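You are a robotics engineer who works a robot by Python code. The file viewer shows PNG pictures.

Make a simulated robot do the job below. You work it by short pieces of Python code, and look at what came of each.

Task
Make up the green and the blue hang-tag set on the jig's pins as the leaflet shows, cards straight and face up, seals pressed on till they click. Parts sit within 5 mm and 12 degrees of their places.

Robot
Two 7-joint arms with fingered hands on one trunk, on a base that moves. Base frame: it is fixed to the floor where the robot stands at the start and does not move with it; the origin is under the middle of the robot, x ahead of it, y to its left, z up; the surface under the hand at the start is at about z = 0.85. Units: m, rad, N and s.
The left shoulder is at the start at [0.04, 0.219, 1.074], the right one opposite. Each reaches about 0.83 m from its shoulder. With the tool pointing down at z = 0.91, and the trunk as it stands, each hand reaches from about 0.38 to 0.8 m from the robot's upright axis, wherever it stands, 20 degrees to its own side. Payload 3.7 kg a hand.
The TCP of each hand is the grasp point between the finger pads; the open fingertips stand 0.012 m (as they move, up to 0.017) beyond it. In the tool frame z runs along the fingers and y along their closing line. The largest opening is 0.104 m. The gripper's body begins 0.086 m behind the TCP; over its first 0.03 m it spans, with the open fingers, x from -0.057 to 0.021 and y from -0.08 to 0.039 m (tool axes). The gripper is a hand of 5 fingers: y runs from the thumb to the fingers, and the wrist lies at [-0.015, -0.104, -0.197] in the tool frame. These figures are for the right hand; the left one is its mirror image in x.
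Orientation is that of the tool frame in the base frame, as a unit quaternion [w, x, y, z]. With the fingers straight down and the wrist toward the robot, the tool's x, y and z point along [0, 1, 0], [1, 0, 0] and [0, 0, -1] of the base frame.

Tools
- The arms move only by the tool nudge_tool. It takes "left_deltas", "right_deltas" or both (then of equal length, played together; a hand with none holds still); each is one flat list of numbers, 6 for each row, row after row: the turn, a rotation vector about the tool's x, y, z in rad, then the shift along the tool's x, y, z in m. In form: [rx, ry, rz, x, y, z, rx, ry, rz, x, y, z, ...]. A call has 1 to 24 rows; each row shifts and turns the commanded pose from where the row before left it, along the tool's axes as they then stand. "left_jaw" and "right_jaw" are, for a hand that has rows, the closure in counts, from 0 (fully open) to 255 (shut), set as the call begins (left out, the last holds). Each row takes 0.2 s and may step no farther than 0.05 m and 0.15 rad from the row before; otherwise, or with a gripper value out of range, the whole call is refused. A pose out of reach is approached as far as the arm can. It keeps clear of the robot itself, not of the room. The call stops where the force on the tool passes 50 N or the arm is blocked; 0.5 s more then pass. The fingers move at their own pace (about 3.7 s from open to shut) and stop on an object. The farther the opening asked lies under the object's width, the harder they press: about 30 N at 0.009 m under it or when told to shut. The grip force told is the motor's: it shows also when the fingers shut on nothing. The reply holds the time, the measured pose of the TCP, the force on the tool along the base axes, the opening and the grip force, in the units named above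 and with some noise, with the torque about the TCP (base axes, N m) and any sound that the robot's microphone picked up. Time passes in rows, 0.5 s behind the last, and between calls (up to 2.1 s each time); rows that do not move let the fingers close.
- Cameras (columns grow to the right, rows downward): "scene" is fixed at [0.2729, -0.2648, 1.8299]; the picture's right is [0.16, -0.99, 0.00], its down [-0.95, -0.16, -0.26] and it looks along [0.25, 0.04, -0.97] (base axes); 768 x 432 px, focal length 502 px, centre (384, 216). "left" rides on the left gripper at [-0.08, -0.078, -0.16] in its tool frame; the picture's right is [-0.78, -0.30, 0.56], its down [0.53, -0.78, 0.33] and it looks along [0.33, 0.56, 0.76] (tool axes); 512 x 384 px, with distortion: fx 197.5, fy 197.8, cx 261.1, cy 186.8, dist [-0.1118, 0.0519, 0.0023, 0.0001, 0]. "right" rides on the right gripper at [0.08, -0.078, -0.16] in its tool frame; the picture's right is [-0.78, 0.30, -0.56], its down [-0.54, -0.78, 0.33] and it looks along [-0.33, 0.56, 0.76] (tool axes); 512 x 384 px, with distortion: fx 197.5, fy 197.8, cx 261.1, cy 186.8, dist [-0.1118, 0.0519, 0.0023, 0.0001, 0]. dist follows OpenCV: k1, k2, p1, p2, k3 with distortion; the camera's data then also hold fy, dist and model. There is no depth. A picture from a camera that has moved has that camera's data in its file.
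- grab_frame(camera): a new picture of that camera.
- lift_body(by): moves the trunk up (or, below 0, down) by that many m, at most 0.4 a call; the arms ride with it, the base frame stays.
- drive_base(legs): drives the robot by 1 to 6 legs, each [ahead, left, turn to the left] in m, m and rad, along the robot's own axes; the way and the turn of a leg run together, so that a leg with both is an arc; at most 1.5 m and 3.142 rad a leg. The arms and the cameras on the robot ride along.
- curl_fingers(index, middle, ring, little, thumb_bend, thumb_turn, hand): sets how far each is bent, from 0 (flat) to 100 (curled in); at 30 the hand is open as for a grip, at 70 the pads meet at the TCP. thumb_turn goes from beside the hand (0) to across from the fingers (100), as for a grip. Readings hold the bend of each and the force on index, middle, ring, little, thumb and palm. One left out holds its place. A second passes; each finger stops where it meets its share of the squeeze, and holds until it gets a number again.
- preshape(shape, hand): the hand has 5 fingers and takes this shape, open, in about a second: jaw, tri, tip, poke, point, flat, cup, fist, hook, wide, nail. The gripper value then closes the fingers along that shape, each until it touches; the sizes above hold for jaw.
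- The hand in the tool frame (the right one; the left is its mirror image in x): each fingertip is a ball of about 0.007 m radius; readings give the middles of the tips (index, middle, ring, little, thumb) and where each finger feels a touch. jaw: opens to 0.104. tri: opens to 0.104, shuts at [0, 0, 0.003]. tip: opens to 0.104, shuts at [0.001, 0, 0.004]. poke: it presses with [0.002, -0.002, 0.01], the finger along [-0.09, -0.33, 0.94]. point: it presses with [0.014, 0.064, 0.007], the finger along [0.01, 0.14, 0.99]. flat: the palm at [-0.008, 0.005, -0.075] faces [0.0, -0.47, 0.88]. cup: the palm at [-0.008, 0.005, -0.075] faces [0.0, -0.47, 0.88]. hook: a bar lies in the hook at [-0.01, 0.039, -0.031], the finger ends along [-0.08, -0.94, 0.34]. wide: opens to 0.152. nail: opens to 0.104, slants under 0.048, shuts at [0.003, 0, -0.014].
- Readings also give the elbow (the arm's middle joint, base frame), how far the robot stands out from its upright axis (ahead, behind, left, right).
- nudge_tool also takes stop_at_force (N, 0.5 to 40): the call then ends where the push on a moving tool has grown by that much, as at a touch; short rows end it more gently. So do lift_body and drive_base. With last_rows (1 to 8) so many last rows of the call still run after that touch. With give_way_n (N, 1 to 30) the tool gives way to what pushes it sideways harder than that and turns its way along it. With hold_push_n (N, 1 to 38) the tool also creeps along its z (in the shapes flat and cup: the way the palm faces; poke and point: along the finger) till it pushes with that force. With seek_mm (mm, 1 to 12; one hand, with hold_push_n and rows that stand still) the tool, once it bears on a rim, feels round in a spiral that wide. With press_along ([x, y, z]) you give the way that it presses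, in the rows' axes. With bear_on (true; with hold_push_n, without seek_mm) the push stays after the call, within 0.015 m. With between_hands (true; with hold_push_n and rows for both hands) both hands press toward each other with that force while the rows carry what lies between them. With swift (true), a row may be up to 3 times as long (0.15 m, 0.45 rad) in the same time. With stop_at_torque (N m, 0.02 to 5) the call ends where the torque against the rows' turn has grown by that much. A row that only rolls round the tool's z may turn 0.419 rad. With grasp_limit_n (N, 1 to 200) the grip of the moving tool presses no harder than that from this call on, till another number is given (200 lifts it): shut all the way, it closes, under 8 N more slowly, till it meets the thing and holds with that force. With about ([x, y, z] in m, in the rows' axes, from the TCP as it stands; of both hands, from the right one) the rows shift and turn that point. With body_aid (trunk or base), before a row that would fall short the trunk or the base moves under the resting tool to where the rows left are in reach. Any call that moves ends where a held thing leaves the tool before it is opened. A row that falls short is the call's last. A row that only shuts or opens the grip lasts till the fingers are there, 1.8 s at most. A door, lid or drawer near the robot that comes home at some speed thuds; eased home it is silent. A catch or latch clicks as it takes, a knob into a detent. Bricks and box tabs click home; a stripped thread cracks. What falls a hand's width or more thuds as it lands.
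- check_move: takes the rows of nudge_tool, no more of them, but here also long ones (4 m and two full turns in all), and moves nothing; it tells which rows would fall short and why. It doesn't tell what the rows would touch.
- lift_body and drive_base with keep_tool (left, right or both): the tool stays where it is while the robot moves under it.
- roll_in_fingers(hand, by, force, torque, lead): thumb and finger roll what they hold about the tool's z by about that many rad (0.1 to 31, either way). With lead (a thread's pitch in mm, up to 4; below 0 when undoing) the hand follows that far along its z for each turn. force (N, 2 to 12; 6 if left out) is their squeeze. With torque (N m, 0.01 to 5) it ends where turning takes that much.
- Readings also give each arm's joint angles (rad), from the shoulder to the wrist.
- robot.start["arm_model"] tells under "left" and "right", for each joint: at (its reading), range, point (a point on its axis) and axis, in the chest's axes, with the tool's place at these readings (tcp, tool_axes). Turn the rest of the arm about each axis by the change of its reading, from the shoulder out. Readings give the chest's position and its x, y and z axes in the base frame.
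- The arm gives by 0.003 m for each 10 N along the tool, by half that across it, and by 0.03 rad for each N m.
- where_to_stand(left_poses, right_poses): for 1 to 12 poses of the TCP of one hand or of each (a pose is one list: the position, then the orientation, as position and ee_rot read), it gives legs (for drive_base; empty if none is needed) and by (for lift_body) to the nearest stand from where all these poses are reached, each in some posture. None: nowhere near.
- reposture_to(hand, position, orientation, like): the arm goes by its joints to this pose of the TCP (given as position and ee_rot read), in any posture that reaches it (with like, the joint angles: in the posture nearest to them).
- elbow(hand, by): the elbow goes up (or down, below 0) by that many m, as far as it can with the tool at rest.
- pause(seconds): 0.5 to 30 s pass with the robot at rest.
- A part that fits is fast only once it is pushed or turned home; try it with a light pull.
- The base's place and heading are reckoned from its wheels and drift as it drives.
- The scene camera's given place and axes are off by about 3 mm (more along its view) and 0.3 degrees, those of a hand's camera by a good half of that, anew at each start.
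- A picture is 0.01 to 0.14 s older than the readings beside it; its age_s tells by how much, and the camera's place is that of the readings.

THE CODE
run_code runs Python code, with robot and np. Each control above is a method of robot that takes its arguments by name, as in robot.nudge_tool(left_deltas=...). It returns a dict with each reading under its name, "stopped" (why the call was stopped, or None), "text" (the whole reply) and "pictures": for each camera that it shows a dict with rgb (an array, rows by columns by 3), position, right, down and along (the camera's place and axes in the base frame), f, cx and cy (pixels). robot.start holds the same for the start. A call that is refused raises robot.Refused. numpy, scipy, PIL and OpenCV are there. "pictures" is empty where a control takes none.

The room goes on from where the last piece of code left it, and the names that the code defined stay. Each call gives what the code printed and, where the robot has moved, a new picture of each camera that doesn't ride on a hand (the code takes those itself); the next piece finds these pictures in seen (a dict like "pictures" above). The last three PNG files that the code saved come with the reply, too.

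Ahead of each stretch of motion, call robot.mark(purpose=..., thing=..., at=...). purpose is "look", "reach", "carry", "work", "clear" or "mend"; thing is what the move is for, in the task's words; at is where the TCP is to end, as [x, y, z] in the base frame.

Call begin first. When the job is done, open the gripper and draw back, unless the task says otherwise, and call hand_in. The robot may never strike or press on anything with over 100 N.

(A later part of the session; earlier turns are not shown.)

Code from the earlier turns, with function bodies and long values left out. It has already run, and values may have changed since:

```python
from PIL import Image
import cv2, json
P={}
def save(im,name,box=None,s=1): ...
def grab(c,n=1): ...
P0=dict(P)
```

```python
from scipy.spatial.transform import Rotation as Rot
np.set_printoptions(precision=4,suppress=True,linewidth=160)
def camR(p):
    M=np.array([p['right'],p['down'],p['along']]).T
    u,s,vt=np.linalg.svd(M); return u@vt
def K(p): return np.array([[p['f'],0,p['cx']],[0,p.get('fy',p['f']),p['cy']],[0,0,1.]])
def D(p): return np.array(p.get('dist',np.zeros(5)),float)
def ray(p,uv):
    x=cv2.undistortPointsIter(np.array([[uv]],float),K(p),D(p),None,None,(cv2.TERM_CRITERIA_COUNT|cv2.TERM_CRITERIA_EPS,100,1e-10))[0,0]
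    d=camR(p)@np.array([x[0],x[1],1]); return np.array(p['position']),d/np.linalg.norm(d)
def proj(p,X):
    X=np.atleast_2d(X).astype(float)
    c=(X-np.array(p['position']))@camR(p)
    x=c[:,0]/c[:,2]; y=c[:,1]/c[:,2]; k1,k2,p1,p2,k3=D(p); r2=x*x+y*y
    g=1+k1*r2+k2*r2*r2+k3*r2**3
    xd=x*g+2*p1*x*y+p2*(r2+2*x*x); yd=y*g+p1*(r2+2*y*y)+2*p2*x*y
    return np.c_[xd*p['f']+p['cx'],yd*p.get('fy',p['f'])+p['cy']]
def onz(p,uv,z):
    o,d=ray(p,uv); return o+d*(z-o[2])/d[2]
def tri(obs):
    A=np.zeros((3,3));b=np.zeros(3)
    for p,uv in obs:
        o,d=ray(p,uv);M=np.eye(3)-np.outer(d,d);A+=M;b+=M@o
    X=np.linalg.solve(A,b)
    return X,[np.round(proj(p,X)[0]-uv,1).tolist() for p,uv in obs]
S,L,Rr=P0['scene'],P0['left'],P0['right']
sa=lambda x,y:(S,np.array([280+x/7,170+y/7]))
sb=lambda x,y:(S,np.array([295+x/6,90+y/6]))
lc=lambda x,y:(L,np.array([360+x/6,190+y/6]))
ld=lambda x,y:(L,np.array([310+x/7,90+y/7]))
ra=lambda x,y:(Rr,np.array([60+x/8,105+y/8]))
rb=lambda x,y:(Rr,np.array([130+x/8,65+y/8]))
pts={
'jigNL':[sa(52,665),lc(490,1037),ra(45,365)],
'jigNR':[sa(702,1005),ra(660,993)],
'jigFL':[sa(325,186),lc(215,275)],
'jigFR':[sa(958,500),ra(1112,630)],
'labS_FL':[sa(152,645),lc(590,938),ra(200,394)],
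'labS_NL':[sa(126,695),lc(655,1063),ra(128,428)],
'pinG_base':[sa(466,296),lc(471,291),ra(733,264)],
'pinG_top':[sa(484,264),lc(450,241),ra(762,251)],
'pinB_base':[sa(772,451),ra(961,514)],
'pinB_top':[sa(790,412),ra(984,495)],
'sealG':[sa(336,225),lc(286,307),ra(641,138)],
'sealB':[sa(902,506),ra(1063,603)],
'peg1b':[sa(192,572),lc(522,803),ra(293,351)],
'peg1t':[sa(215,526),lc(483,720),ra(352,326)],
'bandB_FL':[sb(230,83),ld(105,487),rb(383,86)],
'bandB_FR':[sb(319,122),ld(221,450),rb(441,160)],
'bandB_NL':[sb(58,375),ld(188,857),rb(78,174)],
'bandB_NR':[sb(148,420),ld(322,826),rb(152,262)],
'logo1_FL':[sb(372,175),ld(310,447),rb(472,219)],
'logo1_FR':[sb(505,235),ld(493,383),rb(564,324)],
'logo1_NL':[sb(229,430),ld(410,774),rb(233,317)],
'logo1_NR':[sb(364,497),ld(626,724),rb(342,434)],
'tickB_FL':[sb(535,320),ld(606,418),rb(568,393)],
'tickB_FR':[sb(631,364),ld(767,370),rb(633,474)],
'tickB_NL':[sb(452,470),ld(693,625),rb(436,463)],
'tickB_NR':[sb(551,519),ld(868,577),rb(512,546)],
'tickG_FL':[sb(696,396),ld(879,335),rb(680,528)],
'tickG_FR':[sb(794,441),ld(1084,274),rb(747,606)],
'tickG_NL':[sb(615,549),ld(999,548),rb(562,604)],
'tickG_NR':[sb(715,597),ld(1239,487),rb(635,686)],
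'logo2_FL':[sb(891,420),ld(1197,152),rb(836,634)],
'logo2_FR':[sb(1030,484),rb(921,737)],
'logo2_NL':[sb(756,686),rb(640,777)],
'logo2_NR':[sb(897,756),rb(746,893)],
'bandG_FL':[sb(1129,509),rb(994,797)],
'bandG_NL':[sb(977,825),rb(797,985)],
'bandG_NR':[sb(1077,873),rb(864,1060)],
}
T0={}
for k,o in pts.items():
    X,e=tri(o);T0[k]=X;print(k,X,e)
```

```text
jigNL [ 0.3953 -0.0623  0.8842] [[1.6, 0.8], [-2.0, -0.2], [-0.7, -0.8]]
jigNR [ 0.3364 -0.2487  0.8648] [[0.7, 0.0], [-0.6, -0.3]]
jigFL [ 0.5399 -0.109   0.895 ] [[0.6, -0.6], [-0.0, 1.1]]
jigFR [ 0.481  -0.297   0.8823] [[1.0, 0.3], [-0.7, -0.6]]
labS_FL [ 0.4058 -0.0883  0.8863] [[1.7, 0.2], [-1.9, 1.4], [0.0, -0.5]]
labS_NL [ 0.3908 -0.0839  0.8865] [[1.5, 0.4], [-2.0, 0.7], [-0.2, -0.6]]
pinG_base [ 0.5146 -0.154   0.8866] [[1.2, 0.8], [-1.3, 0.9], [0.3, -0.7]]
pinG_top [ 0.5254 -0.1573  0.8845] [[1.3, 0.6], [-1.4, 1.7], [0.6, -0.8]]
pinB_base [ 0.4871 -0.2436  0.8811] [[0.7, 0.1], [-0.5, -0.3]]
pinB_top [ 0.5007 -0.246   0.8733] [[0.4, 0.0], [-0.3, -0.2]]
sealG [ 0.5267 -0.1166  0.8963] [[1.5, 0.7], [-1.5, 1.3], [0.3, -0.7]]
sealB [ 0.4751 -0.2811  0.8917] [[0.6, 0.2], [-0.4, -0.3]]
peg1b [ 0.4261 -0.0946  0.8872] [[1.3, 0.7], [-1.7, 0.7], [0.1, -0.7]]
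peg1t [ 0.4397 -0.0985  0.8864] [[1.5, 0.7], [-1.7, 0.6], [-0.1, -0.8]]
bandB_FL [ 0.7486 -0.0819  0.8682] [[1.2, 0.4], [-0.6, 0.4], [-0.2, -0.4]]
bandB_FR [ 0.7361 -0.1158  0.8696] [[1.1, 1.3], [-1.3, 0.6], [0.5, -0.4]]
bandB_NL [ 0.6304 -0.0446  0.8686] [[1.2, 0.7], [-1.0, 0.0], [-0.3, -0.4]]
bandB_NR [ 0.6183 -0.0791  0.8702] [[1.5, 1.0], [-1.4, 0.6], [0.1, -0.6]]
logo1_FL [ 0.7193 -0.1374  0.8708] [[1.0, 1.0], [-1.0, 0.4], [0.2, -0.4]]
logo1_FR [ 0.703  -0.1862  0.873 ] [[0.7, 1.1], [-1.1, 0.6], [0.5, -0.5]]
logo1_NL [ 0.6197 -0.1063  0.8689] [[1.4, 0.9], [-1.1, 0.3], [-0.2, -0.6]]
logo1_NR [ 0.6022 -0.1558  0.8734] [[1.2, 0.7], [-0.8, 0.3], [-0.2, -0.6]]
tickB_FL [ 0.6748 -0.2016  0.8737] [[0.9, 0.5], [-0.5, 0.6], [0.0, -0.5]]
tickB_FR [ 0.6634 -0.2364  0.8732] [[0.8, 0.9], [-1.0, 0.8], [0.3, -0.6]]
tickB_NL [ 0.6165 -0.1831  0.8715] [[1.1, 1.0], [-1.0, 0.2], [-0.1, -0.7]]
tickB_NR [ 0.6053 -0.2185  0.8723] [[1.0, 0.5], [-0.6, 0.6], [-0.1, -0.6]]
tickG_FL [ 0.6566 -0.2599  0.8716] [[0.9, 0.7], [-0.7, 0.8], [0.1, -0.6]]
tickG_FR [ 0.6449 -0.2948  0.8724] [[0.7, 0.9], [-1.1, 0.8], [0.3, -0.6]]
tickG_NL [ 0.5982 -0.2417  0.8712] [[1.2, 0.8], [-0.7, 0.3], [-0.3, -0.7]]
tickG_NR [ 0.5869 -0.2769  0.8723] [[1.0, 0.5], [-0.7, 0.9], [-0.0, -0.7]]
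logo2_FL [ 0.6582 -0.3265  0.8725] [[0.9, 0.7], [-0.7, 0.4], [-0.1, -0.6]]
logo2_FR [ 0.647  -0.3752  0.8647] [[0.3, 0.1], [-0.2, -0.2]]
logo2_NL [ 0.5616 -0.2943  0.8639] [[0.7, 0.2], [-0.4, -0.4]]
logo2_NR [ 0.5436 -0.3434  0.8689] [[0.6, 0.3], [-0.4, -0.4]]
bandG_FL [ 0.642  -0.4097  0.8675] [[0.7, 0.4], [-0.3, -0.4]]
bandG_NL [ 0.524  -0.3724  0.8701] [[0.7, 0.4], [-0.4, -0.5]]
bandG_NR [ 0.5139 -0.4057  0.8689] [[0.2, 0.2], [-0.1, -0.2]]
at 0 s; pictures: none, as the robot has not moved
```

```python
from scipy.optimize import least_squares
for i in range(3):
    r=robot.grab_frame(camera='right'); p=r['pictures']['right']; print(p['position'],p['along'],list(r.keys()))
print(r['text'])
def adj(p,d):
    q=dict(p); R=camR(p); R2=R@Rot.from_rotvec(d[3:]).as_matrix()
    q['position']=np.array(p['position'])+R@d[:3]; q['right'],q['down'],q['along']=R2.T
    return q
cams=[S,L,Rr]
names=list(pts)
def res(x):
    C={id(c):adj(c,x[6*i:6*i+6]) for i,c in enumerate(cams)}
    out=[x[:3]/np.array([.003,.003,.005]),x[3:6]/.005,x[6:9]/.0017,x[9:12]/.003,x[12:15]/.0017,x[15:18]/.003]
    for j,k in enumerate(names):
        X=x[20+3*j:23+3*j]
        for p,uv in pts[k]: out.append((proj(C[id(p)],X)[0]-uv)/0.3)
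        if k[:4] in('band','logo','tick'): out.append([(X[2]-x[18])/.0003])
        if k[:3] in('jig','lab') or 'top' in k: out.append([(X[2]-x[19])/.0003])
    return np.concatenate(out)
x0=np.r_[np.zeros(18),.871,.885,np.concatenate([T0[k] for k in names])]
s=least_squares(res,x0,loss='soft_l1',x_scale=0.001)
print(s.x[:18].reshape(3,6),s.x[18:20],s.cost)
T1={k:s.x[20+3*j:23+3*j] for j,k in enumerate(names)}
S1,L1,R1=[adj(c,s.x[6*i:6*i+6]) for i,c in enumerate(cams)]
T1['bandG_FR']=onz(S1,sb(1227,554)[1],s.x[18])
d=T1['jigFL']-T1['jigNL']+T1['jigFR']-T1['jigNR']; print(np.degrees(np.arctan2(d[1],d[0])))
d=T1['jigFL']+T1['jigNL']-T1['jigFR']-T1['jigNR']; print(np.degrees(np.arctan2(d[1],d[0]))-90)
for k in names[:14]: print(k,T1[k])
for c in ['bandB','logo1','tickB','tickG','logo2','bandG']:
    q=[T1[c+'_'+e] for e in ['FL','FR','NL','NR']]
    d=(q[0]+q[1]-q[2]-q[3])/2; w=(q[0]-q[1]+q[2]-q[3])/2
    print(c,np.mean(q,0),np.linalg.norm(d),np.linalg.norm(w),np.degrees(np.arctan2(d[1],d[0])))
# leaflet
print('leaf BL',tri([(S1,np.array([330,91.5])),(L1,np.array([315.5,156])),(R1,np.array([179,71]))]))
print('leaf TR',tri([(S1,np.array([587,43])),(R1,np.array([347,109]))]))
print('leaf TL',tri([(L1,np.array([250,23])),(R1,np.array([241,-5]))]))
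```

```text
[ 0.2615 -0.2626  1.3156] [ 0.5542 -0.3339 -0.7626] ['stopped', 'text', 'taken', 'pictures']
[ 0.2615 -0.2626  1.3156] [ 0.5542 -0.3339 -0.7626] ['stopped', 'text', 'taken', 'pictures']
[ 0.2615 -0.2626  1.3156] [ 0.5542 -0.3339 -0.7626] ['stopped', 'text', 'taken', 'pictures']
taken
[[ 0.0008  0.0002  0.0026 -0.0014  0.0028 -0.0012]
 [-0.0006  0.0012  0.0005  0.0021  0.0001  0.0004]
 [ 0.0015  0.     -0.      0.0001 -0.0005  0.0001]] [0.8699 0.8837] 41.42632216202149
-17.80813819606874
-18.044626409564927
jigNL [ 0.3954 -0.0633  0.8836]
jigNR [ 0.3343 -0.2515  0.8837]
jigFL [ 0.5422 -0.1099  0.8836]
jigFR [ 0.4804 -0.2991  0.8837]
labS_FL [ 0.4059 -0.0892  0.8837]
labS_NL [ 0.3907 -0.0848  0.8838]
pinG_base [ 0.515  -0.1552  0.8847]
pinG_top [ 0.5256 -0.1585  0.8836]
pinB_base [ 0.4848 -0.2461  0.8872]
pinB_top [ 0.4969 -0.2489  0.8837]
sealG [ 0.5268 -0.1178  0.8951]
sealB [ 0.4735 -0.2833  0.8961]
peg1b [ 0.4263 -0.0955  0.8856]
peg1t [ 0.4398 -0.0995  0.8849]
bandB [ 0.6825 -0.082   0.8699] 0.12317113189799096 0.03564087549923767 -17.55685172370927
logo1 [ 0.6615 -0.1478  0.8699] 0.10562488307912604 0.05154173468031997 -17.108082261131973
tickB [ 0.6411 -0.2114  0.8699] 0.062040875304872165 0.037065150511049354 -17.498594948622422
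tickG [ 0.6224 -0.2699  0.8699] 0.061372123003321954 0.03723162907836703 -17.58662908108929
logo2 [ 0.6012 -0.3367  0.8699] 0.10551958331565768 0.051344577460309314 -17.45299352319946
bandG [ 0.577  -0.4098  0.8699] 0.1223446905657757 0.03535197051370664 -17.634794603034354
leaf BL (array([ 0.7799, -0.0697,  0.8571]), [[0.4, -0.0], [0.0, -0.4], [-0.5, -0.1]])
leaf TR (array([ 0.7978, -0.5132,  1.1157]), [[-0.6, -0.3], [0.2, 0.3]])
leaf TL (array([ 0.9066, -0.116 ,  1.1038]), [[6.8, 9.2], [3.7, -8.3]])
at 0 s; pictures: none, as the robot has not moved
```

```python
def q2R(q): return Rot.from_quat([q[1],q[2],q[3],q[0]]).as_matrix()
def R2q(R):
    q=Rot.from_matrix(R).as_quat(); return [q[3],q[0],q[1],q[2]]
yaw=np.radians(-17.6)
A=np.array([np.cos(yaw),np.sin(yaw),0]); B=np.array([-np.sin(yaw),np.cos(yaw),0]); Z=np.array([0,0,1.])
W=np.array([A,B,Z]).T
Rg=np.array([-A,B,-Z]).T
def rv(v): return Rot.from_rotvec(v).as_matrix()
def lg(R): return Rot.from_matrix(R).as_rotvec()
last=robot.start
def pose(h,r=None):
    r=r or last
    return np.array(r[h+'_position']),q2R(r[h+'_ee_rot'])
def rows(p0,R0,way):
    out=[]
    for p,R in way:
        out+=list(lg(R0.T@R))+list(R0.T@(p-p0)); p0,R0=p,R
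    return [float(x) for x in out]
C0={c:np.mean([T1[c+'_'+e] for e in ['FL','FR','NL','NR']],0) for c in ['bandB','logo1','tickB','tickG','logo2','bandG']}
p0,R0=pose('right')
tg={c:C0[c]+.003*Z for c in C0}
tg['Gband']=T1['pinG_base']-.055*A+.01*Z; tg['Bband']=T1['pinB_base']-.055*A+.01*Z
tg['sealG']=T1['sealG'];tg['sealB']=T1['sealB']
for k,p in tg.items():
    r=robot.check_move(right_deltas=rows(p0,R0,[(p+.06*Z,Rg),(p,Rg)]))
    print(k,r['text'])
r=robot.where_to_stand(right_poses=[list(map(float,list(p)+R2q(Rg))) for p in tg.values()]); print(r['text'])
```

```text
bandB right hand would fall short: row 1, 2 (row 1: the arm is stretched; short by 0.018 m and 0.052 rad; no clear posture reaches the last pose from here; it does with the base 0.1 m ahead and 0.0 to the left; it does with the tool turned by [0.244, -0.471, 0.0] rad about the base axes; with body_aid the robot looks for a place from which the rows are in reach)
right fingertips at the last pose, as now bent (base frame): [[0.694, -0.026, 0.87], [0.711, -0.03, 0.869], [0.727, -0.035, 0.873], [0.741, -0.041, 0.892], [0.665, -0.139, 0.871]]
logo1 every row is in reach
right fingertips at the last pose, as now bent (base frame): [[0.673, -0.091, 0.87], [0.69, -0.096, 0.869], [0.706, -0.101, 0.873], [0.72, -0.107, 0.892], [0.644, -0.205, 0.871]]
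tickB every row is in reach
right fingertips at the last pose, as now bent (base frame): [[0.653, -0.155, 0.87], [0.67, -0.159, 0.869], [0.686, -0.164, 0.873], [0.699, -0.171, 0.892], [0.623, -0.268, 0.872]]
tickG every row is in reach
right fingertips at the last pose, as now bent (base frame): [[0.634, -0.213, 0.871], [0.651, -0.218, 0.87], [0.667, -0.223, 0.874], [0.681, -0.229, 0.893], [0.605, -0.327, 0.872]]
logo2 every row is in reach
right fingertips at the last pose, as now bent (base frame): [[0.613, -0.28, 0.871], [0.63, -0.284, 0.87], [0.646, -0.29, 0.874], [0.66, -0.296, 0.893], [0.584, -0.394, 0.872]]
bandG every row is in reach
right fingertips at the last pose, as now bent (base frame): [[0.589, -0.353, 0.871], [0.605, -0.358, 0.87], [0.622, -0.363, 0.874], [0.635, -0.369, 0.893], [0.559, -0.467, 0.872]]
Gband every row is in reach
right fingertips at the last pose, as now bent (base frame): [[0.475, -0.082, 0.892], [0.491, -0.086, 0.891], [0.507, -0.091, 0.895], [0.521, -0.098, 0.914], [0.445, -0.195, 0.893]]
Bband every row is in reach
right fingertips at the last pose, as now bent (base frame): [[0.444, -0.173, 0.895], [0.461, -0.177, 0.894], [0.477, -0.182, 0.898], [0.491, -0.189, 0.917], [0.415, -0.286, 0.896]]
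sealG every row is in reach
right fingertips at the last pose, as now bent (base frame): [[0.539, -0.061, 0.892], [0.555, -0.065, 0.891], [0.571, -0.071, 0.895], [0.585, -0.077, 0.914], [0.509, -0.175, 0.894]]
sealB every row is in reach
right fingertips at the last pose, as now bent (base frame): [[0.485, -0.227, 0.894], [0.502, -0.231, 0.893], [0.518, -0.236, 0.897], [0.532, -0.243, 0.916], [0.456, -0.34, 0.895]]
legs: [[0.15, 0.0, 0.0]]
by: 0.0
at 0 s; pictures: scene
```

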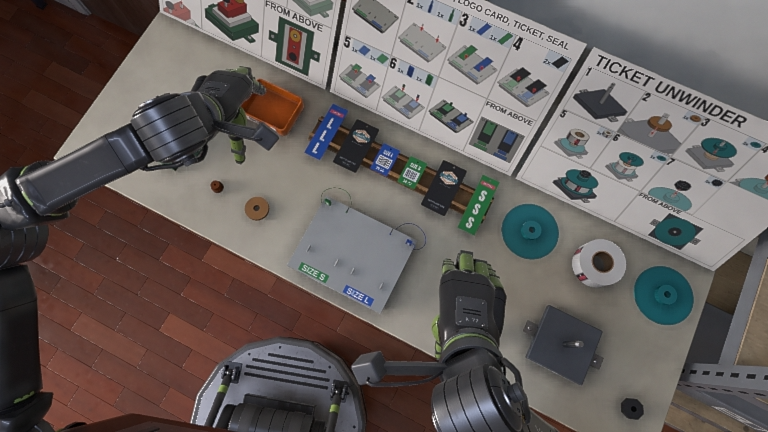

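```python
AM=robot.start['arm_model']
def fk(h,q):
    m=AM[h]; R=np.eye(3); t=np.zeros(3); J=[]
    for i in range(7):
        ax=np.array(m['axis'][i]); ax=ax/np.linalg.norm(ax); pt=np.array(m['point'][i])
        J.append(R@pt+t)
        Ri=rv(ax*(q[i]-m['at'][i])); ti=pt-Ri@pt
        t=R@ti+t; R=R@Ri
    return R@np.array(m['tcp'])+t, R@np.array(m['tool_axes']).T, np.array(J)
def ik(h,p,R,q0,wc=0.003):
    rg=np.array(AM[h]['range']); mid=rg.mean(1); hw=(rg[:,1]-rg[:,0])/2
    def f(q):
        pp,RR,J=fk(h,q); return np.r_[(pp-p)*10,lg(RR.T@R)*2,wc*10*((q-mid)/hw)**4,0.01*(q-q0)]
    s=least_squares(f,np.clip(q0,rg[:,0]+1e-3,rg[:,1]-1e-3),bounds=(rg[:,0],rg[:,1]))
    return s.x,np.linalg.norm(s.fun[:6])
Rw=np.array([A,-B,-Z]).T
print(np.linalg.det(Rw))
for da,db,dz in [(0.05,0.25,0.1),(0.05,0.30,0.14),(0.07,0.18,0.14)]:
    sh=da*A+db*B+dz*Z; ch=np.array(robot.start['chest position'])+sh
    print('shift',sh)
    q=np.array(robot.start['right_joint angles'])
    ps,Rs=pose('right'); ps=ps+sh
    pe=tg['bandG']+.05*Z
    for u in np.linspace(0,1,8)[1:]:
        q,e=ik('right',ps+(pe-ps)*u-ch,Rs@rv(u*lg(Rs.T@Rw)),q)
    for k in ['bandG','logo2','tickB','bandB','sealG','Gband','Bband','sealB']:
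        q,e=ik('right',tg[k]-ch,Rw,q); print(k,np.round(q,2),round(e,4),np.round(W.T@(fk('right',q)[2][3]+ch),2))
    way=[(ps+(pe-ps)*u-sh,Rs@rv(u*lg(Rs.T@Rw))) for u in (0.5,1)]+[(tg[k]-sh,Rw) for k in ['bandG','Gband','bandB','Bband','sealG','sealB']]
    print(robot.check_move(right_deltas=rows(p0,R0,way))['text'])
```

```text
1.0
shift [0.1233 0.2232 0.1   ]
bandG [ 1.38  1.14 -1.65  1.1   0.99 -1.52  1.94] 0.0001 [ 0.38 -0.17  1.14]
logo2 [ 1.43  1.05 -1.72  1.22  1.03 -1.62  2.11] 0.0002 [ 0.4  -0.15  1.15]
tickB [ 1.54  0.8  -1.88  1.25  1.2  -1.71  2.37] 0.0003 [ 0.44 -0.08  1.16]
bandB [ 1.57  0.44 -1.98  1.06  1.39 -1.73  2.5 ] 0.0004 [0.47 0.03 1.17]
sealG [ 1.77  0.87 -2.11  1.89  1.4  -1.79  2.88] 0.0008 [ 0.43 -0.1   1.21]
Gband [ 1.76  1.07 -2.1   2.14  1.33 -1.85  2.95] 0.0011 [ 0.4  -0.15  1.2 ]
Bband [ 1.59  1.42 -1.9   2.16  1.09 -1.89  2.63] 0.0008 [ 0.31 -0.22  1.17]
sealB [ 1.53  1.4  -1.8   1.92  1.04 -1.81  2.41] 0.0005 [ 0.32 -0.22  1.17]
every row is in reach
right fingertips at the last pose, as now bent (base frame): [[0.339, -0.565, 0.795], [0.322, -0.56, 0.794], [0.306, -0.555, 0.798], [0.292, -0.549, 0.817], [0.368, -0.451, 0.796]]
shift [0.1384 0.2708 0.14  ]
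bandG [ 1.18  1.11 -1.47  0.89  0.94 -1.38  1.82] 0.0001 [ 0.38 -0.11  1.16]
logo2 [ 1.23  1.07 -1.53  1.08  0.94 -1.51  2.01] 0.0002 [ 0.39 -0.1   1.16]
tickB [ 1.36  0.88 -1.72  1.2   1.05 -1.65  2.28] 0.0003 [ 0.43 -0.05  1.17]
bandB [ 1.45  0.56 -1.87  1.1   1.23 -1.7   2.47] 0.0004 [0.46 0.04 1.18]
sealG [ 1.55  1.03 -1.96  1.89  1.2  -1.79  2.78] 0.0007 [ 0.4  -0.09  1.2 ]
Gband [ 1.47  1.24 -1.9   2.11  1.1  -1.83  2.81] 0.0009 [ 0.36 -0.14  1.2 ]
Bband [ 1.24  1.52 -1.66  2.07  0.96 -1.73  2.52] 0.0005 [ 0.28 -0.19  1.2 ]
sealB [ 1.18  1.47 -1.56  1.82  0.95 -1.65  2.32] 0.0003 [ 0.3  -0.18  1.2 ]
every row is in reach
right fingertips at the last pose, as now bent (base frame): [[0.324, -0.612, 0.755], [0.307, -0.608, 0.754], [0.291, -0.603, 0.758], [0.277, -0.596, 0.777], [0.353, -0.499, 0.756]]
shift [0.1211 0.1504 0.14  ]
bandG [ 1.33  1.09 -1.7   1.27  1.01 -1.56  2.18] 0.0002 [ 0.41 -0.23  1.17]
logo2 [ 1.38  0.96 -1.76  1.32  1.06 -1.64  2.33] 0.0003 [ 0.44 -0.19  1.17]
tickB [ 1.47  0.65 -1.89  1.25  1.23 -1.7   2.53] 0.0004 [ 0.48 -0.1   1.18]
bandB [ 1.47  0.25 -1.96  0.92  1.39 -1.73  2.57] 0.0004 [0.49 0.02 1.18]
sealG [ 1.36  0.73 -1.71  1.82  1.26 -1.99  3.  ] 0.0036 [ 0.47 -0.13  1.16]
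Gband [ 1.26  0.92 -1.63  2.07  1.22 -2.01  3.  ] 0.1548 [ 0.44 -0.18  1.15]
Bband [ 1.45  1.19 -1.89  2.18  1.14 -1.88  2.93] 0.0012 [ 0.39 -0.25  1.19]
sealB [ 1.47  1.23 -1.87  1.98  1.09 -1.8   2.69] 0.0007 [ 0.38 -0.26  1.2 ]
right hand would fall short: row 4 (row 4: joint 6, 7 at its end (1 is at the shoulder); short by 0.026 m and 0.0 rad; another posture of the arm reaches the last pose; with body_aid the robot looks for a place from which the rows are in reach)
right fingertips at the last pose, as now bent (base frame): [[0.341, -0.492, 0.755], [0.324, -0.488, 0.754], [0.308, -0.483, 0.758], [0.294, -0.476, 0.777], [0.37, -0.379, 0.755]]
at 0 s; pictures: scene
```

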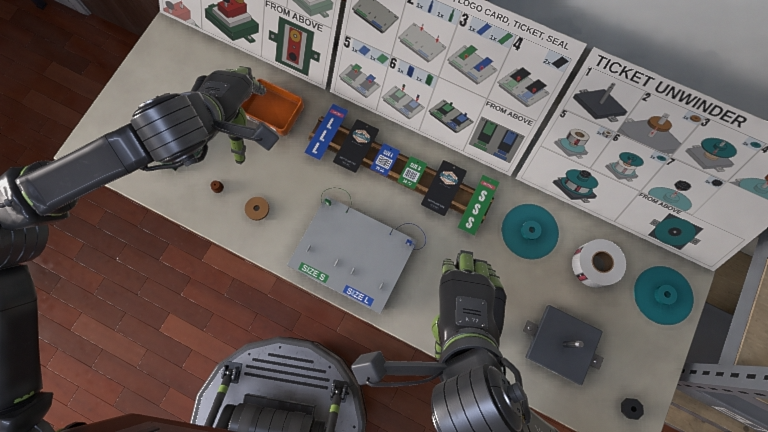

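```python
g=lambda im:(255*(im/255.)**0.55).astype(np.uint8)
save(g(P0['right']['rgb']),'a.png',(0,60,330,384),3)
save(g(P0['left']['rgb']),'b.png',(120,230,512,384),3)
save(g(P0['scene']['rgb']),'c.png',None,2)
for z in (0,.3,.75): print(z,W.T@onz(R1,(30,152),z),W.T@onz(R1,(200,310),z))
for z in (.2,.3,.4): print('base',z,W.T@onz(S1,(300,340),z),onz(S1,(193,420),z),onz(S1,(366,420),z))
print('table corner',W.T@onz(L1,(186,332),.85), W.T@onz(S1,(380,325),.85))
```

```text
0 [0.4258 0.5814 0.    ] [ 0.4269 -0.6529  0.    ]
0.3 [0.4039 0.4097 0.3   ] [ 0.4047 -0.5434  0.3   ]
0.75 [0.3709 0.1521 0.75  ] [ 0.3714 -0.3791  0.75  ]
base 0.2 [0.2472 0.0726 0.2   ] [-0.0246  0.2658  0.2   ] [ 0.0594 -0.2503  0.2   ]
base 0.3 [0.253  0.0577 0.3   ] [-0.0063  0.2332  0.3   ] [ 0.0726 -0.2513  0.3   ]
base 0.4 [0.2588 0.0427 0.4   ] [0.012  0.2005 0.4   ] [ 0.0857 -0.2522  0.4   ]
table corner [0.3728 0.6061 0.85  ] [ 0.3777 -0.1466  0.85  ]
at 0 s; pictures: a.png, b.png, c.png
```

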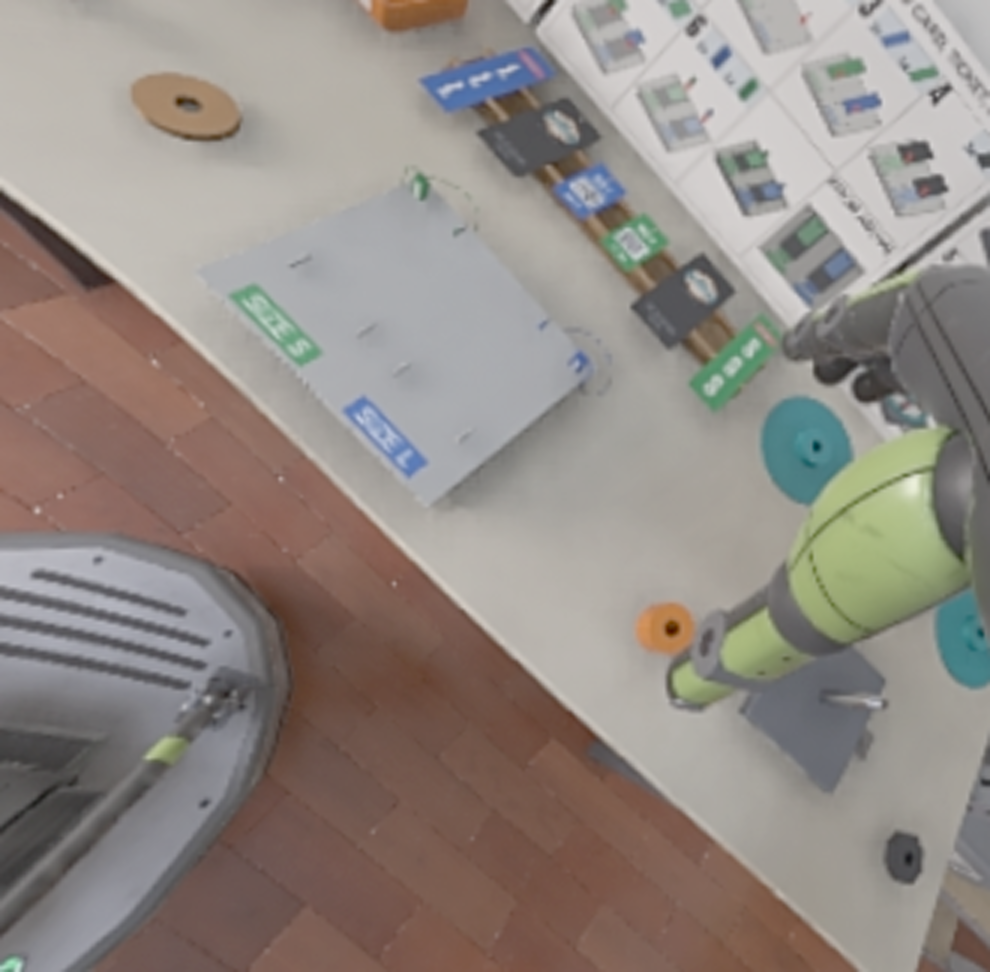

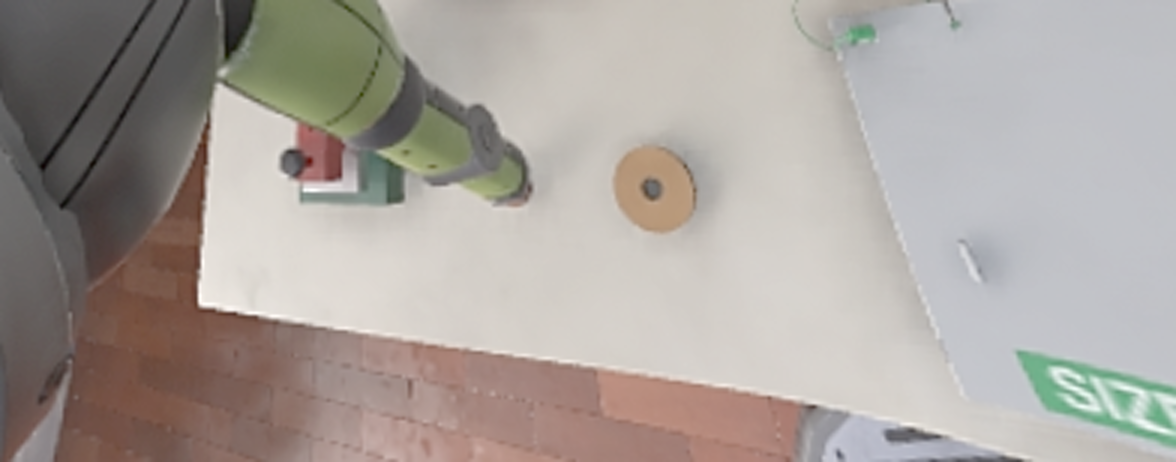

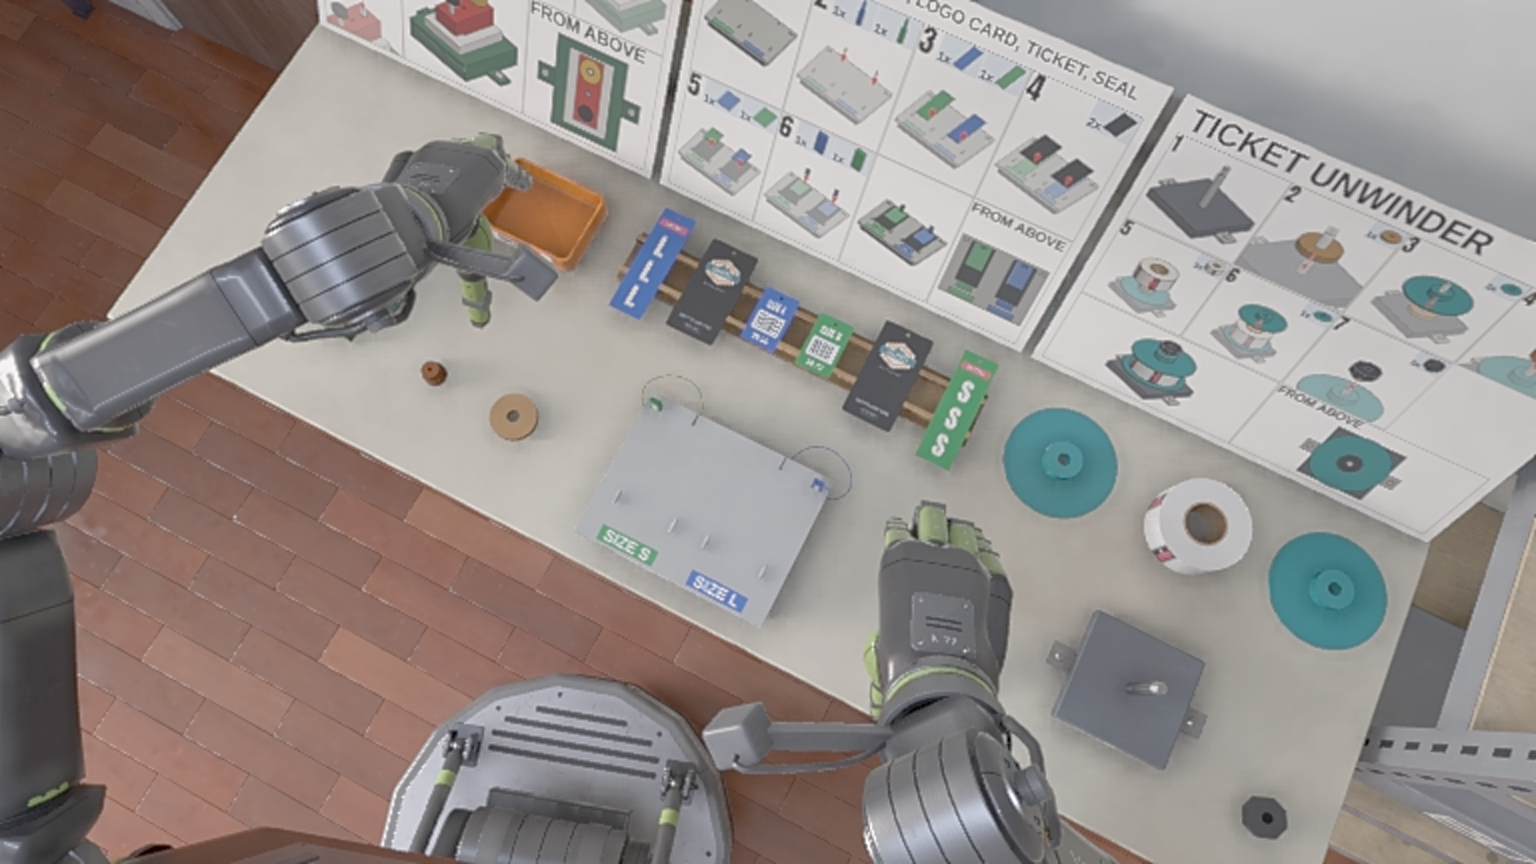

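```python
sh=0.04*A+0.31*B+0.12*Z
ps,Rs=pose('right'); ps=ps+sh*np.array([1,1,0]); pe=tg['bandG']+.05*Z
way=[(ps+(pe-ps)*u-sh,Rs@rv(u*lg(Rs.T@Rw))) for u in (0,0.5,1)]+[(tg[k]-sh,Rw) for k in ['bandG','Gband','bandB','Bband','logo2','Bband','sealG','sealB']]
t=robot.check_move(right_deltas=rows(p0,R0,way))['text'];print(t)
F=[]  # frames kept for calibration
def snap(c,tag,n=6):
    p=grab(c,n); p['cam']=c; p['tag']=tag
    if c!='scene': p['tp'],p['tR']=pose(c)
    p['last']=last
    F.append(p); return p
def show(r,h='right'):
    p,R=pose(h,r)
    print('t',r['t'],'stop',r['stopped'],'| tab',W.T@p,'rot',lg(Rw.T@R),'F',r[h+'_ft_force'],'M',r[h+'_moment'],'w',r[h+'_width'],'g',r[h+'_gripper_force'],r[h+'_finger forces'])
    for l in r['text'].split('\n'):
        if not l.startswith(('t:','left_','right_position','right_ee','right_ft_force:','right_moment','right_width','right_gripper','right_shape','right_bend','right_finger forces','right_fingertips','right_joint','right_elbow','trunk','robot x','stands','chest')): print('   >',l)
if t.startswith('every'):
    robot.mark(purpose='reach',thing='green band',at=[float(x) for x in ps])
    last=robot.drive_base(legs=[[float(sh[0]),float(sh[1]),0.0]]); print(last['text'])
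    if not last['stopped']:
        last=robot.lift_body(by=0.12,keep_tool='right'); print(last['text'])
    a=snap('right','r1');b=snap('left','l1')
    save(a['rgb'],'a.png',None,2);save(b['rgb'],'b.png',None,2)
```

```text
every row is in reach
right fingertips at the last pose, as now bent (base frame): [[0.33, -0.625, 0.775], [0.314, -0.621, 0.774], [0.297, -0.615, 0.778], [0.284, -0.609, 0.797], [0.36, -0.511, 0.776]]
t: 2.7
left_position: [0.705, 0.2757, 1.1036]
left_ee_rot: [-0.001, 0.706, 0.708, 0.0]
left_ft_force: [0.1, 0.3, 0.4]
left_moment: [0.03, -0.01, -0.01]
left_width: 0.1034
left_gripper_force: 0.1
left_shape: jaw
left_bend: [30.0, 30.0, 30.0, 30.0, 30.0, 97.0]
left_finger forces: [0.0, 0.0, 0.1, 0.0, 0.1, 0.0]
left_fingertips: [[-0.0059, 0.0577, 0.0028], [0.0112, 0.0593, 0.0042], [0.028, 0.0602, 0.0004], [0.0427, 0.0565, -0.0187], [0.0002, -0.0594, 0.0014]]
left_joint angles: [1.955, 0.152, -1.393, 1.183, -1.861, 1.597, -2.138]
left_elbow: [0.4584, 0.5299, 1.1974]
right_position: [0.4656, -0.0638, 1.1556]
right_ee_rot: [-0.001, 0.706, 0.708, 0.001]
right_ft_force: [0.4, -0.5, 0.4]
right_moment: [-0.04, 0.02, -0.01]
right_width: 0.1036
right_gripper_force: 0.0
right_shape: jaw
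right_bend: [30.0, 30.0, 30.0, 30.0, 30.0, 97.0]
right_finger forces: [0.0, 0.0, 0.1, 0.0, 0.1, 0.0]
right_fingertips: [[0.0062, 0.0586, 0.0037], [-0.0108, 0.0593, 0.004], [-0.0282, 0.0587, -0.0006], [-0.0434, 0.0575, -0.0195], [-0.0006, -0.0591, 0.0017]]
right_joint angles: [1.929, 1.262, -0.85, 1.993, 1.679, -2.012, 0.724]
right_elbow: [0.2682, -0.2381, 1.1243]
trunk travel left (down, up): [-0.312, 0.16]
robot x, y, heading: [0.1277, 0.2803, 0.007]
stands out: [0.652, 0.393, 0.317, 0.592]
chest position: [0.1301, 0.2786, 1.0741]
chest axes: [[1.0, 0.0016, -0.0016], [-0.0016, 1.0, 0.0016], [0.0016, -0.0016, 1.0]]
t: 5.1
left_position: [0.7036, 0.2745, 1.2238]
left_ee_rot: [-0.001, 0.706, 0.708, 0.0]
left_ft_force: [-0.4, 0.6, -0.7]
left_moment: [0.0, 0.02, 0.01]
left_width: 0.1034
left_gripper_force: 0.1
left_shape: jaw
left_bend: [30.0, 30.0, 30.0, 30.0, 30.0, 97.0]
left_finger forces: [0.0, 0.0, 0.0, 0.0, 0.0, 0.0]
left_fingertips: [[-0.0059, 0.0577, 0.0028], [0.0112, 0.0593, 0.0042], [0.028, 0.0602, 0.0004], [0.0427, 0.0565, -0.0187], [0.0002, -0.0594, 0.0014]]
left_joint angles: [1.955, 0.152, -1.393, 1.183, -1.862, 1.597, -2.138]
left_elbow: [0.4613, 0.5287, 1.3192]
right_position: [0.4659, -0.0641, 1.1551]
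right_ee_rot: [-0.001, 0.706, 0.708, 0.001]
right_ft_force: [-0.7, -0.3, -0.9]
right_moment: [0.01, 0.01, 0.03]
right_width: 0.1036
right_gripper_force: 0.2
right_shape: jaw
right_bend: [30.0, 30.0, 30.0, 30.0, 30.0, 97.0]
right_finger forces: [0.0, 0.0, 0.0, 0.0, 0.1, 0.1]
right_fingertips: [[0.0062, 0.0586, 0.0037], [-0.0108, 0.0593, 0.004], [-0.0282, 0.0587, -0.0006], [-0.0434, 0.0575, -0.0195], [-0.0006, -0.0591, 0.0017]]
right_joint angles: [1.639, 1.587, -0.949, 2.309, 1.606, -1.597, 0.728]
right_elbow: [0.1784, -0.2574, 1.2101]
trunk travel left (down, up): [-0.432, 0.04]
robot x, y, heading: [0.1277, 0.2802, 0.007]
stands out: [0.652, 0.321, 0.316, 0.606]
chest position: [0.1307, 0.2777, 1.194]
chest axes: [[1.0, 0.0015, -0.0018], [-0.0015, 1.0, 0.0019], [0.0018, -0.0019, 1.0]]
at 5 s; pictures: scene, a.png, b.png
```

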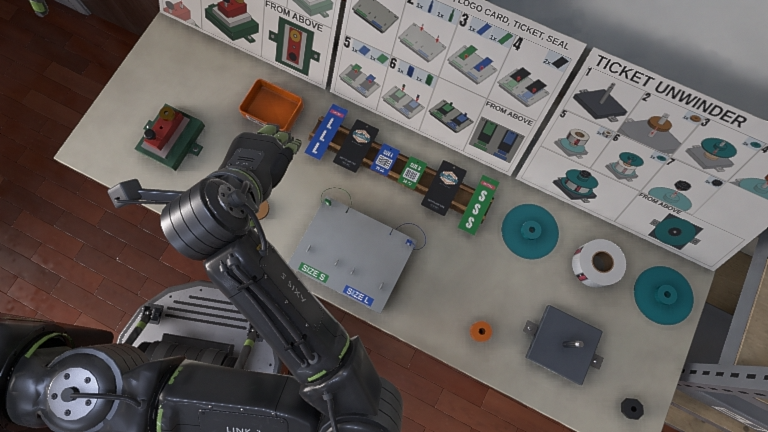

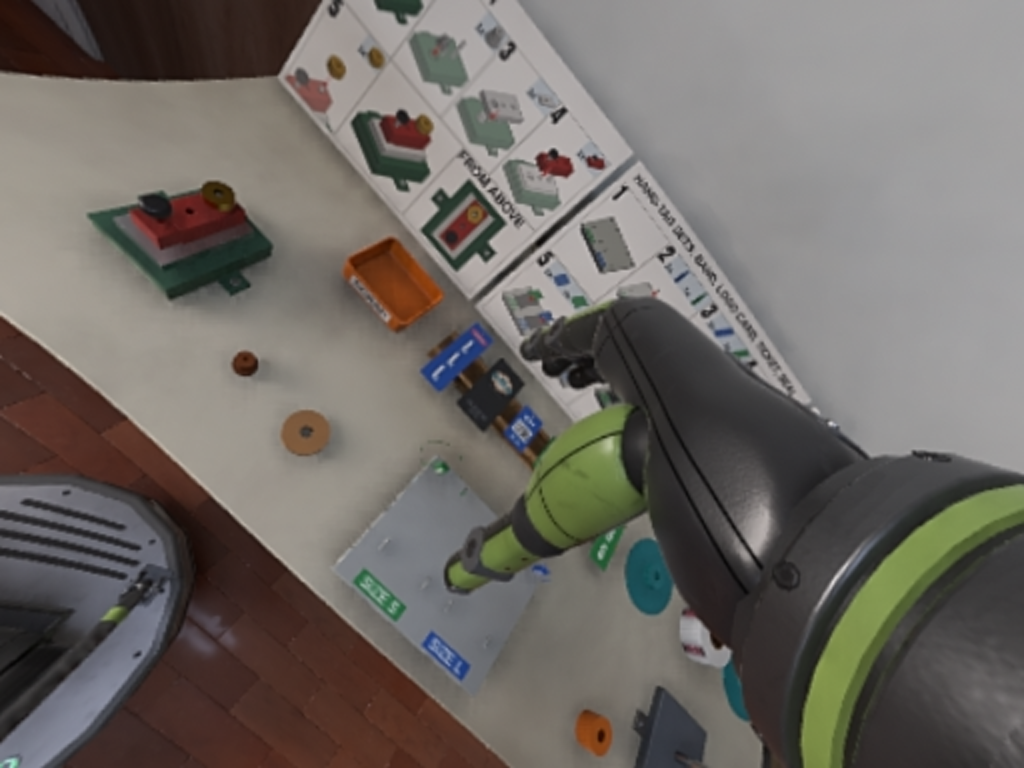

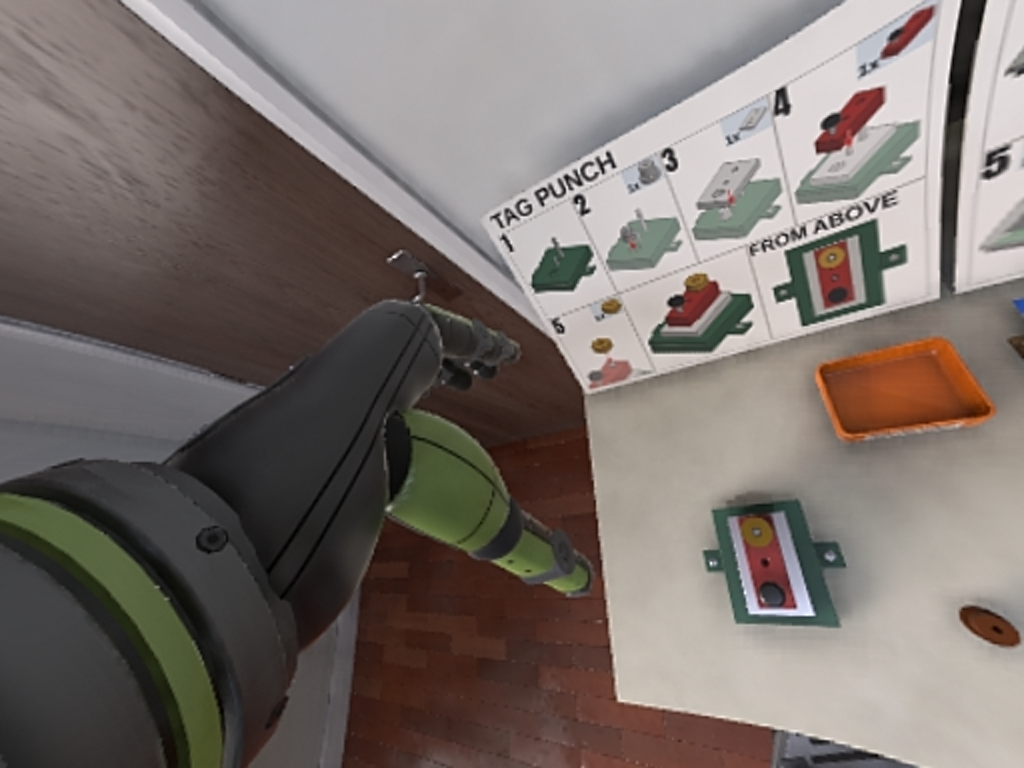

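```python
def tab(a,b,z): return W@np.array([a,b,z])
def path(p0,R0,via,step=0.035,rstep=0.12,nmin=1,ease=True):
    # smooth path through via poses [(p,R),...]
    from scipy.interpolate import PchipInterpolator
    ps=[p0]+[v[0] for v in via]; Rs=[R0]+[v[1] for v in via]
    rs=[lg(R0.T@R) for R in Rs]
    c=[0]
    for i in range(1,len(ps)): c.append(c[-1]+max(np.linalg.norm(ps[i]-ps[i-1])/step,np.linalg.norm(rs[i]-rs[i-1])/rstep,1e-4))
    f=PchipInterpolator(c,np.c_[np.array(ps)@W,np.array(rs)])
    n=max(nmin,int(np.ceil(c[-1]*(1.3 if ease else 1))))
    u=np.arange(1,n+1)/n
    if ease: u=0.45*u+0.55*(3*u*u-2*u**3)
    return [(W@y[:3],R0@rv(y[3:])) for y in f(u*c[-1])]
CMD={'right':pose('right'),'left':pose('left')}
def cnt(w): return int(round(255*(1-w/0.104)))
def go(via,h='right',w=None,step=0.035,rstep=0.12,nmin=1,still=0,ease=True,check=False,quiet=False,**kw):
    global last
    p0,R0=CMD[h]
    way=path(p0,R0,via,step,rstep,nmin,ease) if via else []
    d=rows(p0,R0,way)+[0.0]*(6*still)
    if check:
        print(len(d)//6,robot.check_move(**{h+'_deltas':d})['text']); return
    a={h+'_deltas':d}
    if w is not None: a[h+'_jaw']=cnt(w)
    last=robot.nudge_tool(**a,**kw)
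    if last['stopped'] or 'hold_push_n' in kw: CMD[h]=pose(h)
    elif way: CMD[h]=way[-1]
    if not quiet:
        show(last,h); print('   err(meas-cmd)',W.T@(pose(h)[0]-CMD[h][0]),lg(CMD[h][1].T@pose(h)[1]))
    return last
def mark(pu,th,p): robot.mark(purpose=pu,thing=th,at=[float(x) for x in p])
mark('reach','green band',C0['bandG'])
last=robot.preshape(shape='tip',hand='right'); print(last['right_fingertips'],last['right_bend'])
R1_=rv(np.radians(25)*Z)@Rw
go([(tab(.535,-.02,.965),R1_)],w=0.046)
print(last['right_fingertips'],last['right_bend'],last['right_joint angles'])
a=snap('right','r2'); save(a['rgb'],'a.png',None,3)
```

```text
[[0.0001, 0.0581, 0.0025], [-0.0084, -0.0037, -0.045], [-0.0252, -0.0068, -0.0517], [-0.0352, -0.0092, -0.0556], [-0.0006, -0.0591, 0.0017]] [31.0, 92.0, 93.0, 92.0, 30.0, 97.0]
t 10.2 stop None | tab [ 0.5327 -0.0201  0.9649] rot [-0.0023 -0.0017 -0.4392] F [0.6, 0.5, -0.2] M [-0.03, -0.04, 0.01] w 0.0456 g 0.1 [0.0, 0.1, 0.0, 0.0, 0.0, 0.1]
   > right joints allow a turn about the tool's z of: [1.047, -4.712]
   err(meas-cmd) [-0.0023 -0.0001 -0.0001] [-0.0019 -0.0021 -0.0029]
[[0.0002, 0.0304, 0.0039], [-0.0089, -0.0044, -0.0469], [-0.0243, -0.0069, -0.0557], [-0.0357, -0.0076, -0.0625], [0.0009, -0.0312, 0.0024]] [52.0, 93.0, 95.0, 96.0, 52.0, 100.0] [1.272, 1.414, -1.356, 2.119, 0.929, -1.868, 2.066]
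at 10 s; pictures: scene, a.png
```

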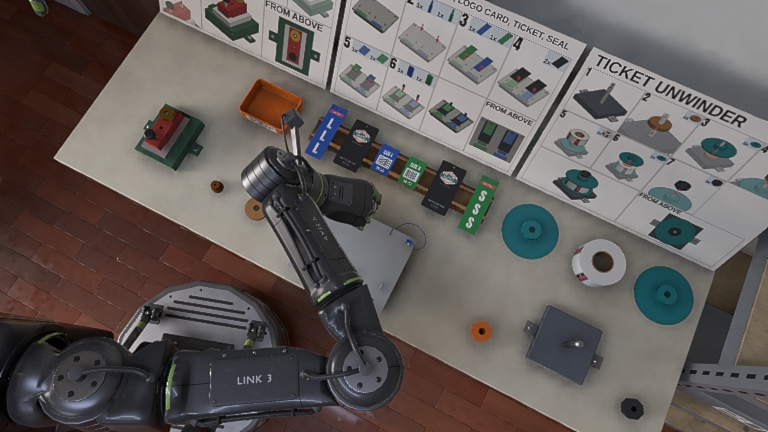

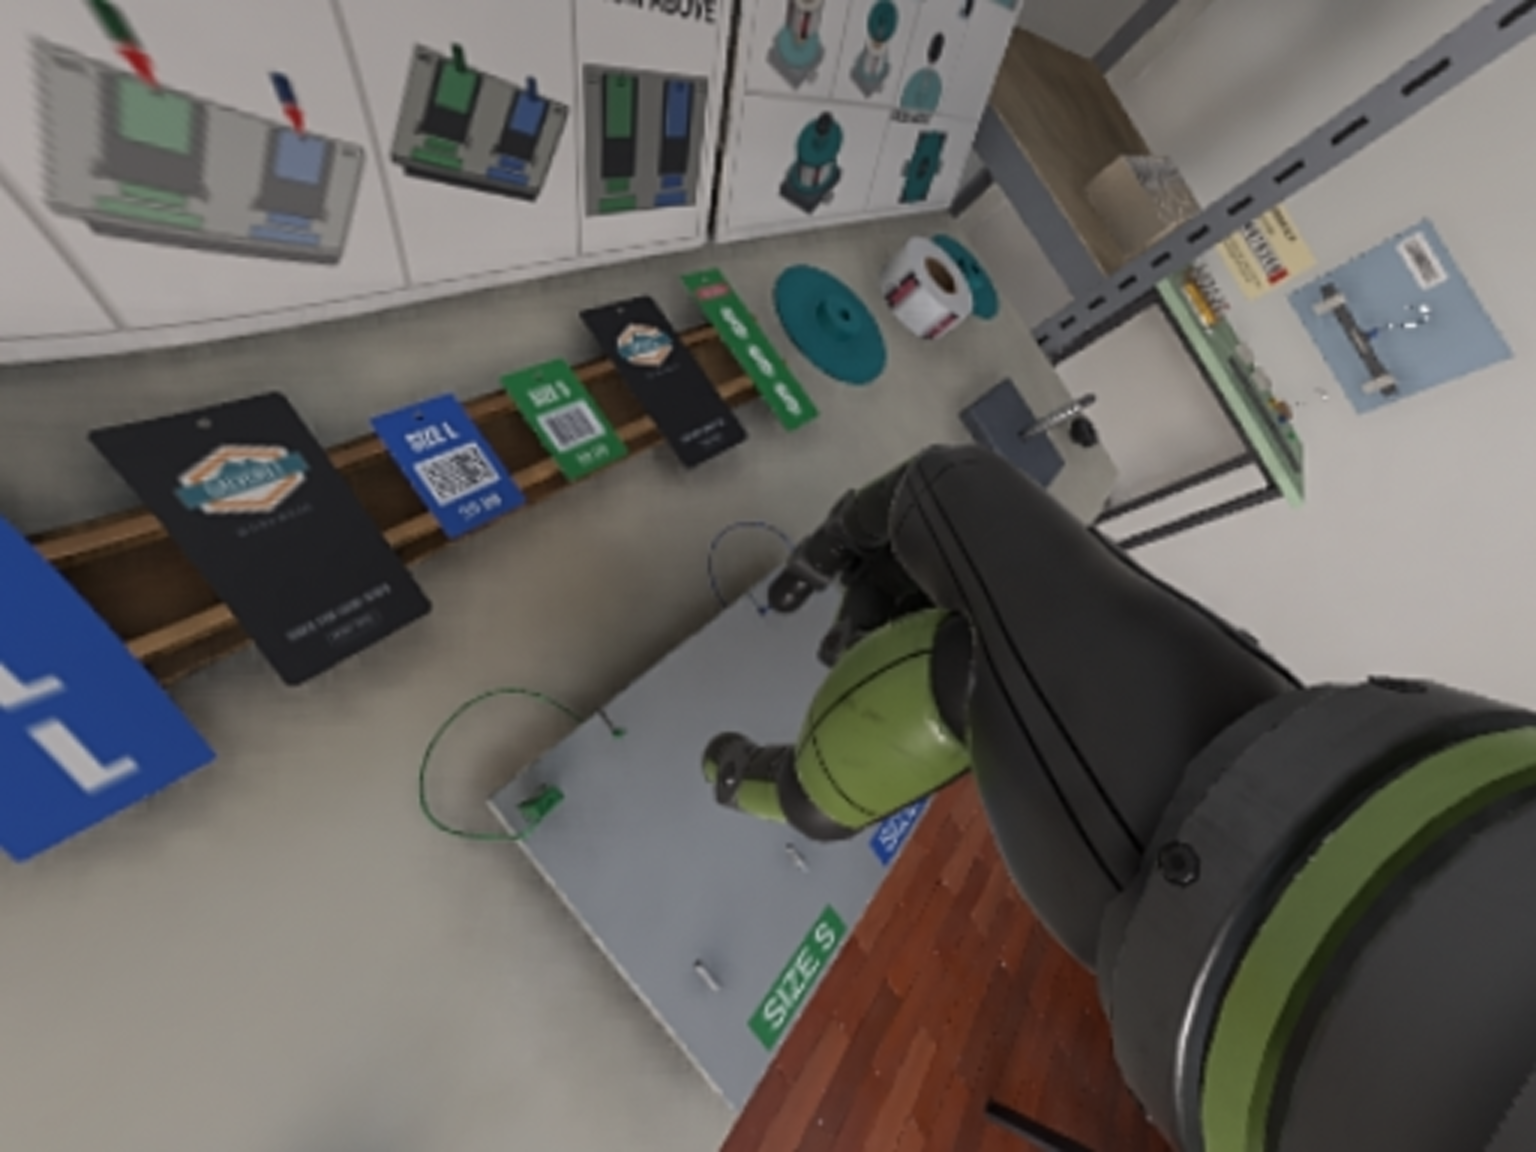

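```python
r2=F[-1]
def zoom(p,name,box,s=None,marks=None,gam=1.0,lines=None,interp=cv2.INTER_CUBIC):
    box=[int(x) for x in box]
    H_,W_=p['rgb'].shape[:2]; box=[max(0,box[0]),max(0,box[1]),min(W_,box[2]),min(H_,box[3])]
    s=s or int(1000/max(box[2]-box[0],box[3]-box[1]))
    im=p['rgb'][box[1]:box[3],box[0]:box[2]]
    im=(255*(im/255.)**gam).astype(np.uint8)
    im=cv2.resize(im,None,fx=s,fy=s,interpolation=interp).copy()
    tp=lambda uv:(int(round(((uv[0]-box[0])*s-.5)*16)),int(round(((uv[1]-box[1])*s-.5)*16)))
    if marks is not None:
        for uv in marks: cv2.circle(im,tp(uv),32,(255,0,0),-1,cv2.LINE_AA,4)
    if lines is not None:
        for ln in lines:
            for u,v in zip(ln[:-1],ln[1:]): cv2.line(im,tp(u),tp(v),(255,255,0),1,cv2.LINE_AA,4)
    if name: Image.fromarray(im).save(name); print(name,box,s)
    return im
zoom(r2,'a.png',(150,225,220,290),14,gam=.8)
zoom(r2,'b.png',(20,80,280,240),5,gam=.8)
print(r2['tR'].T@(r2['position']-r2['tp']), r2['tR'].T@camR(r2))
print(F[0]['tR'].T@(F[0]['position']-F[0]['tp']), F[0]['tR'].T@camR(F[0]))
```

```text
a.png [150, 225, 220, 290] 14
b.png [20, 80, 280, 240] 5
[ 0.0819 -0.0783 -0.1595] [[-0.775  -0.5358 -0.3353]
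 [ 0.296  -0.7764  0.5564]
 [-0.5584  0.332   0.7602]]
[ 0.0805 -0.0757 -0.1603] [[-0.7755 -0.5338 -0.3371]
 [ 0.2956 -0.7788  0.5532]
 [-0.5579  0.3293  0.7618]]
at 10 s; pictures: a.png, b.png
```

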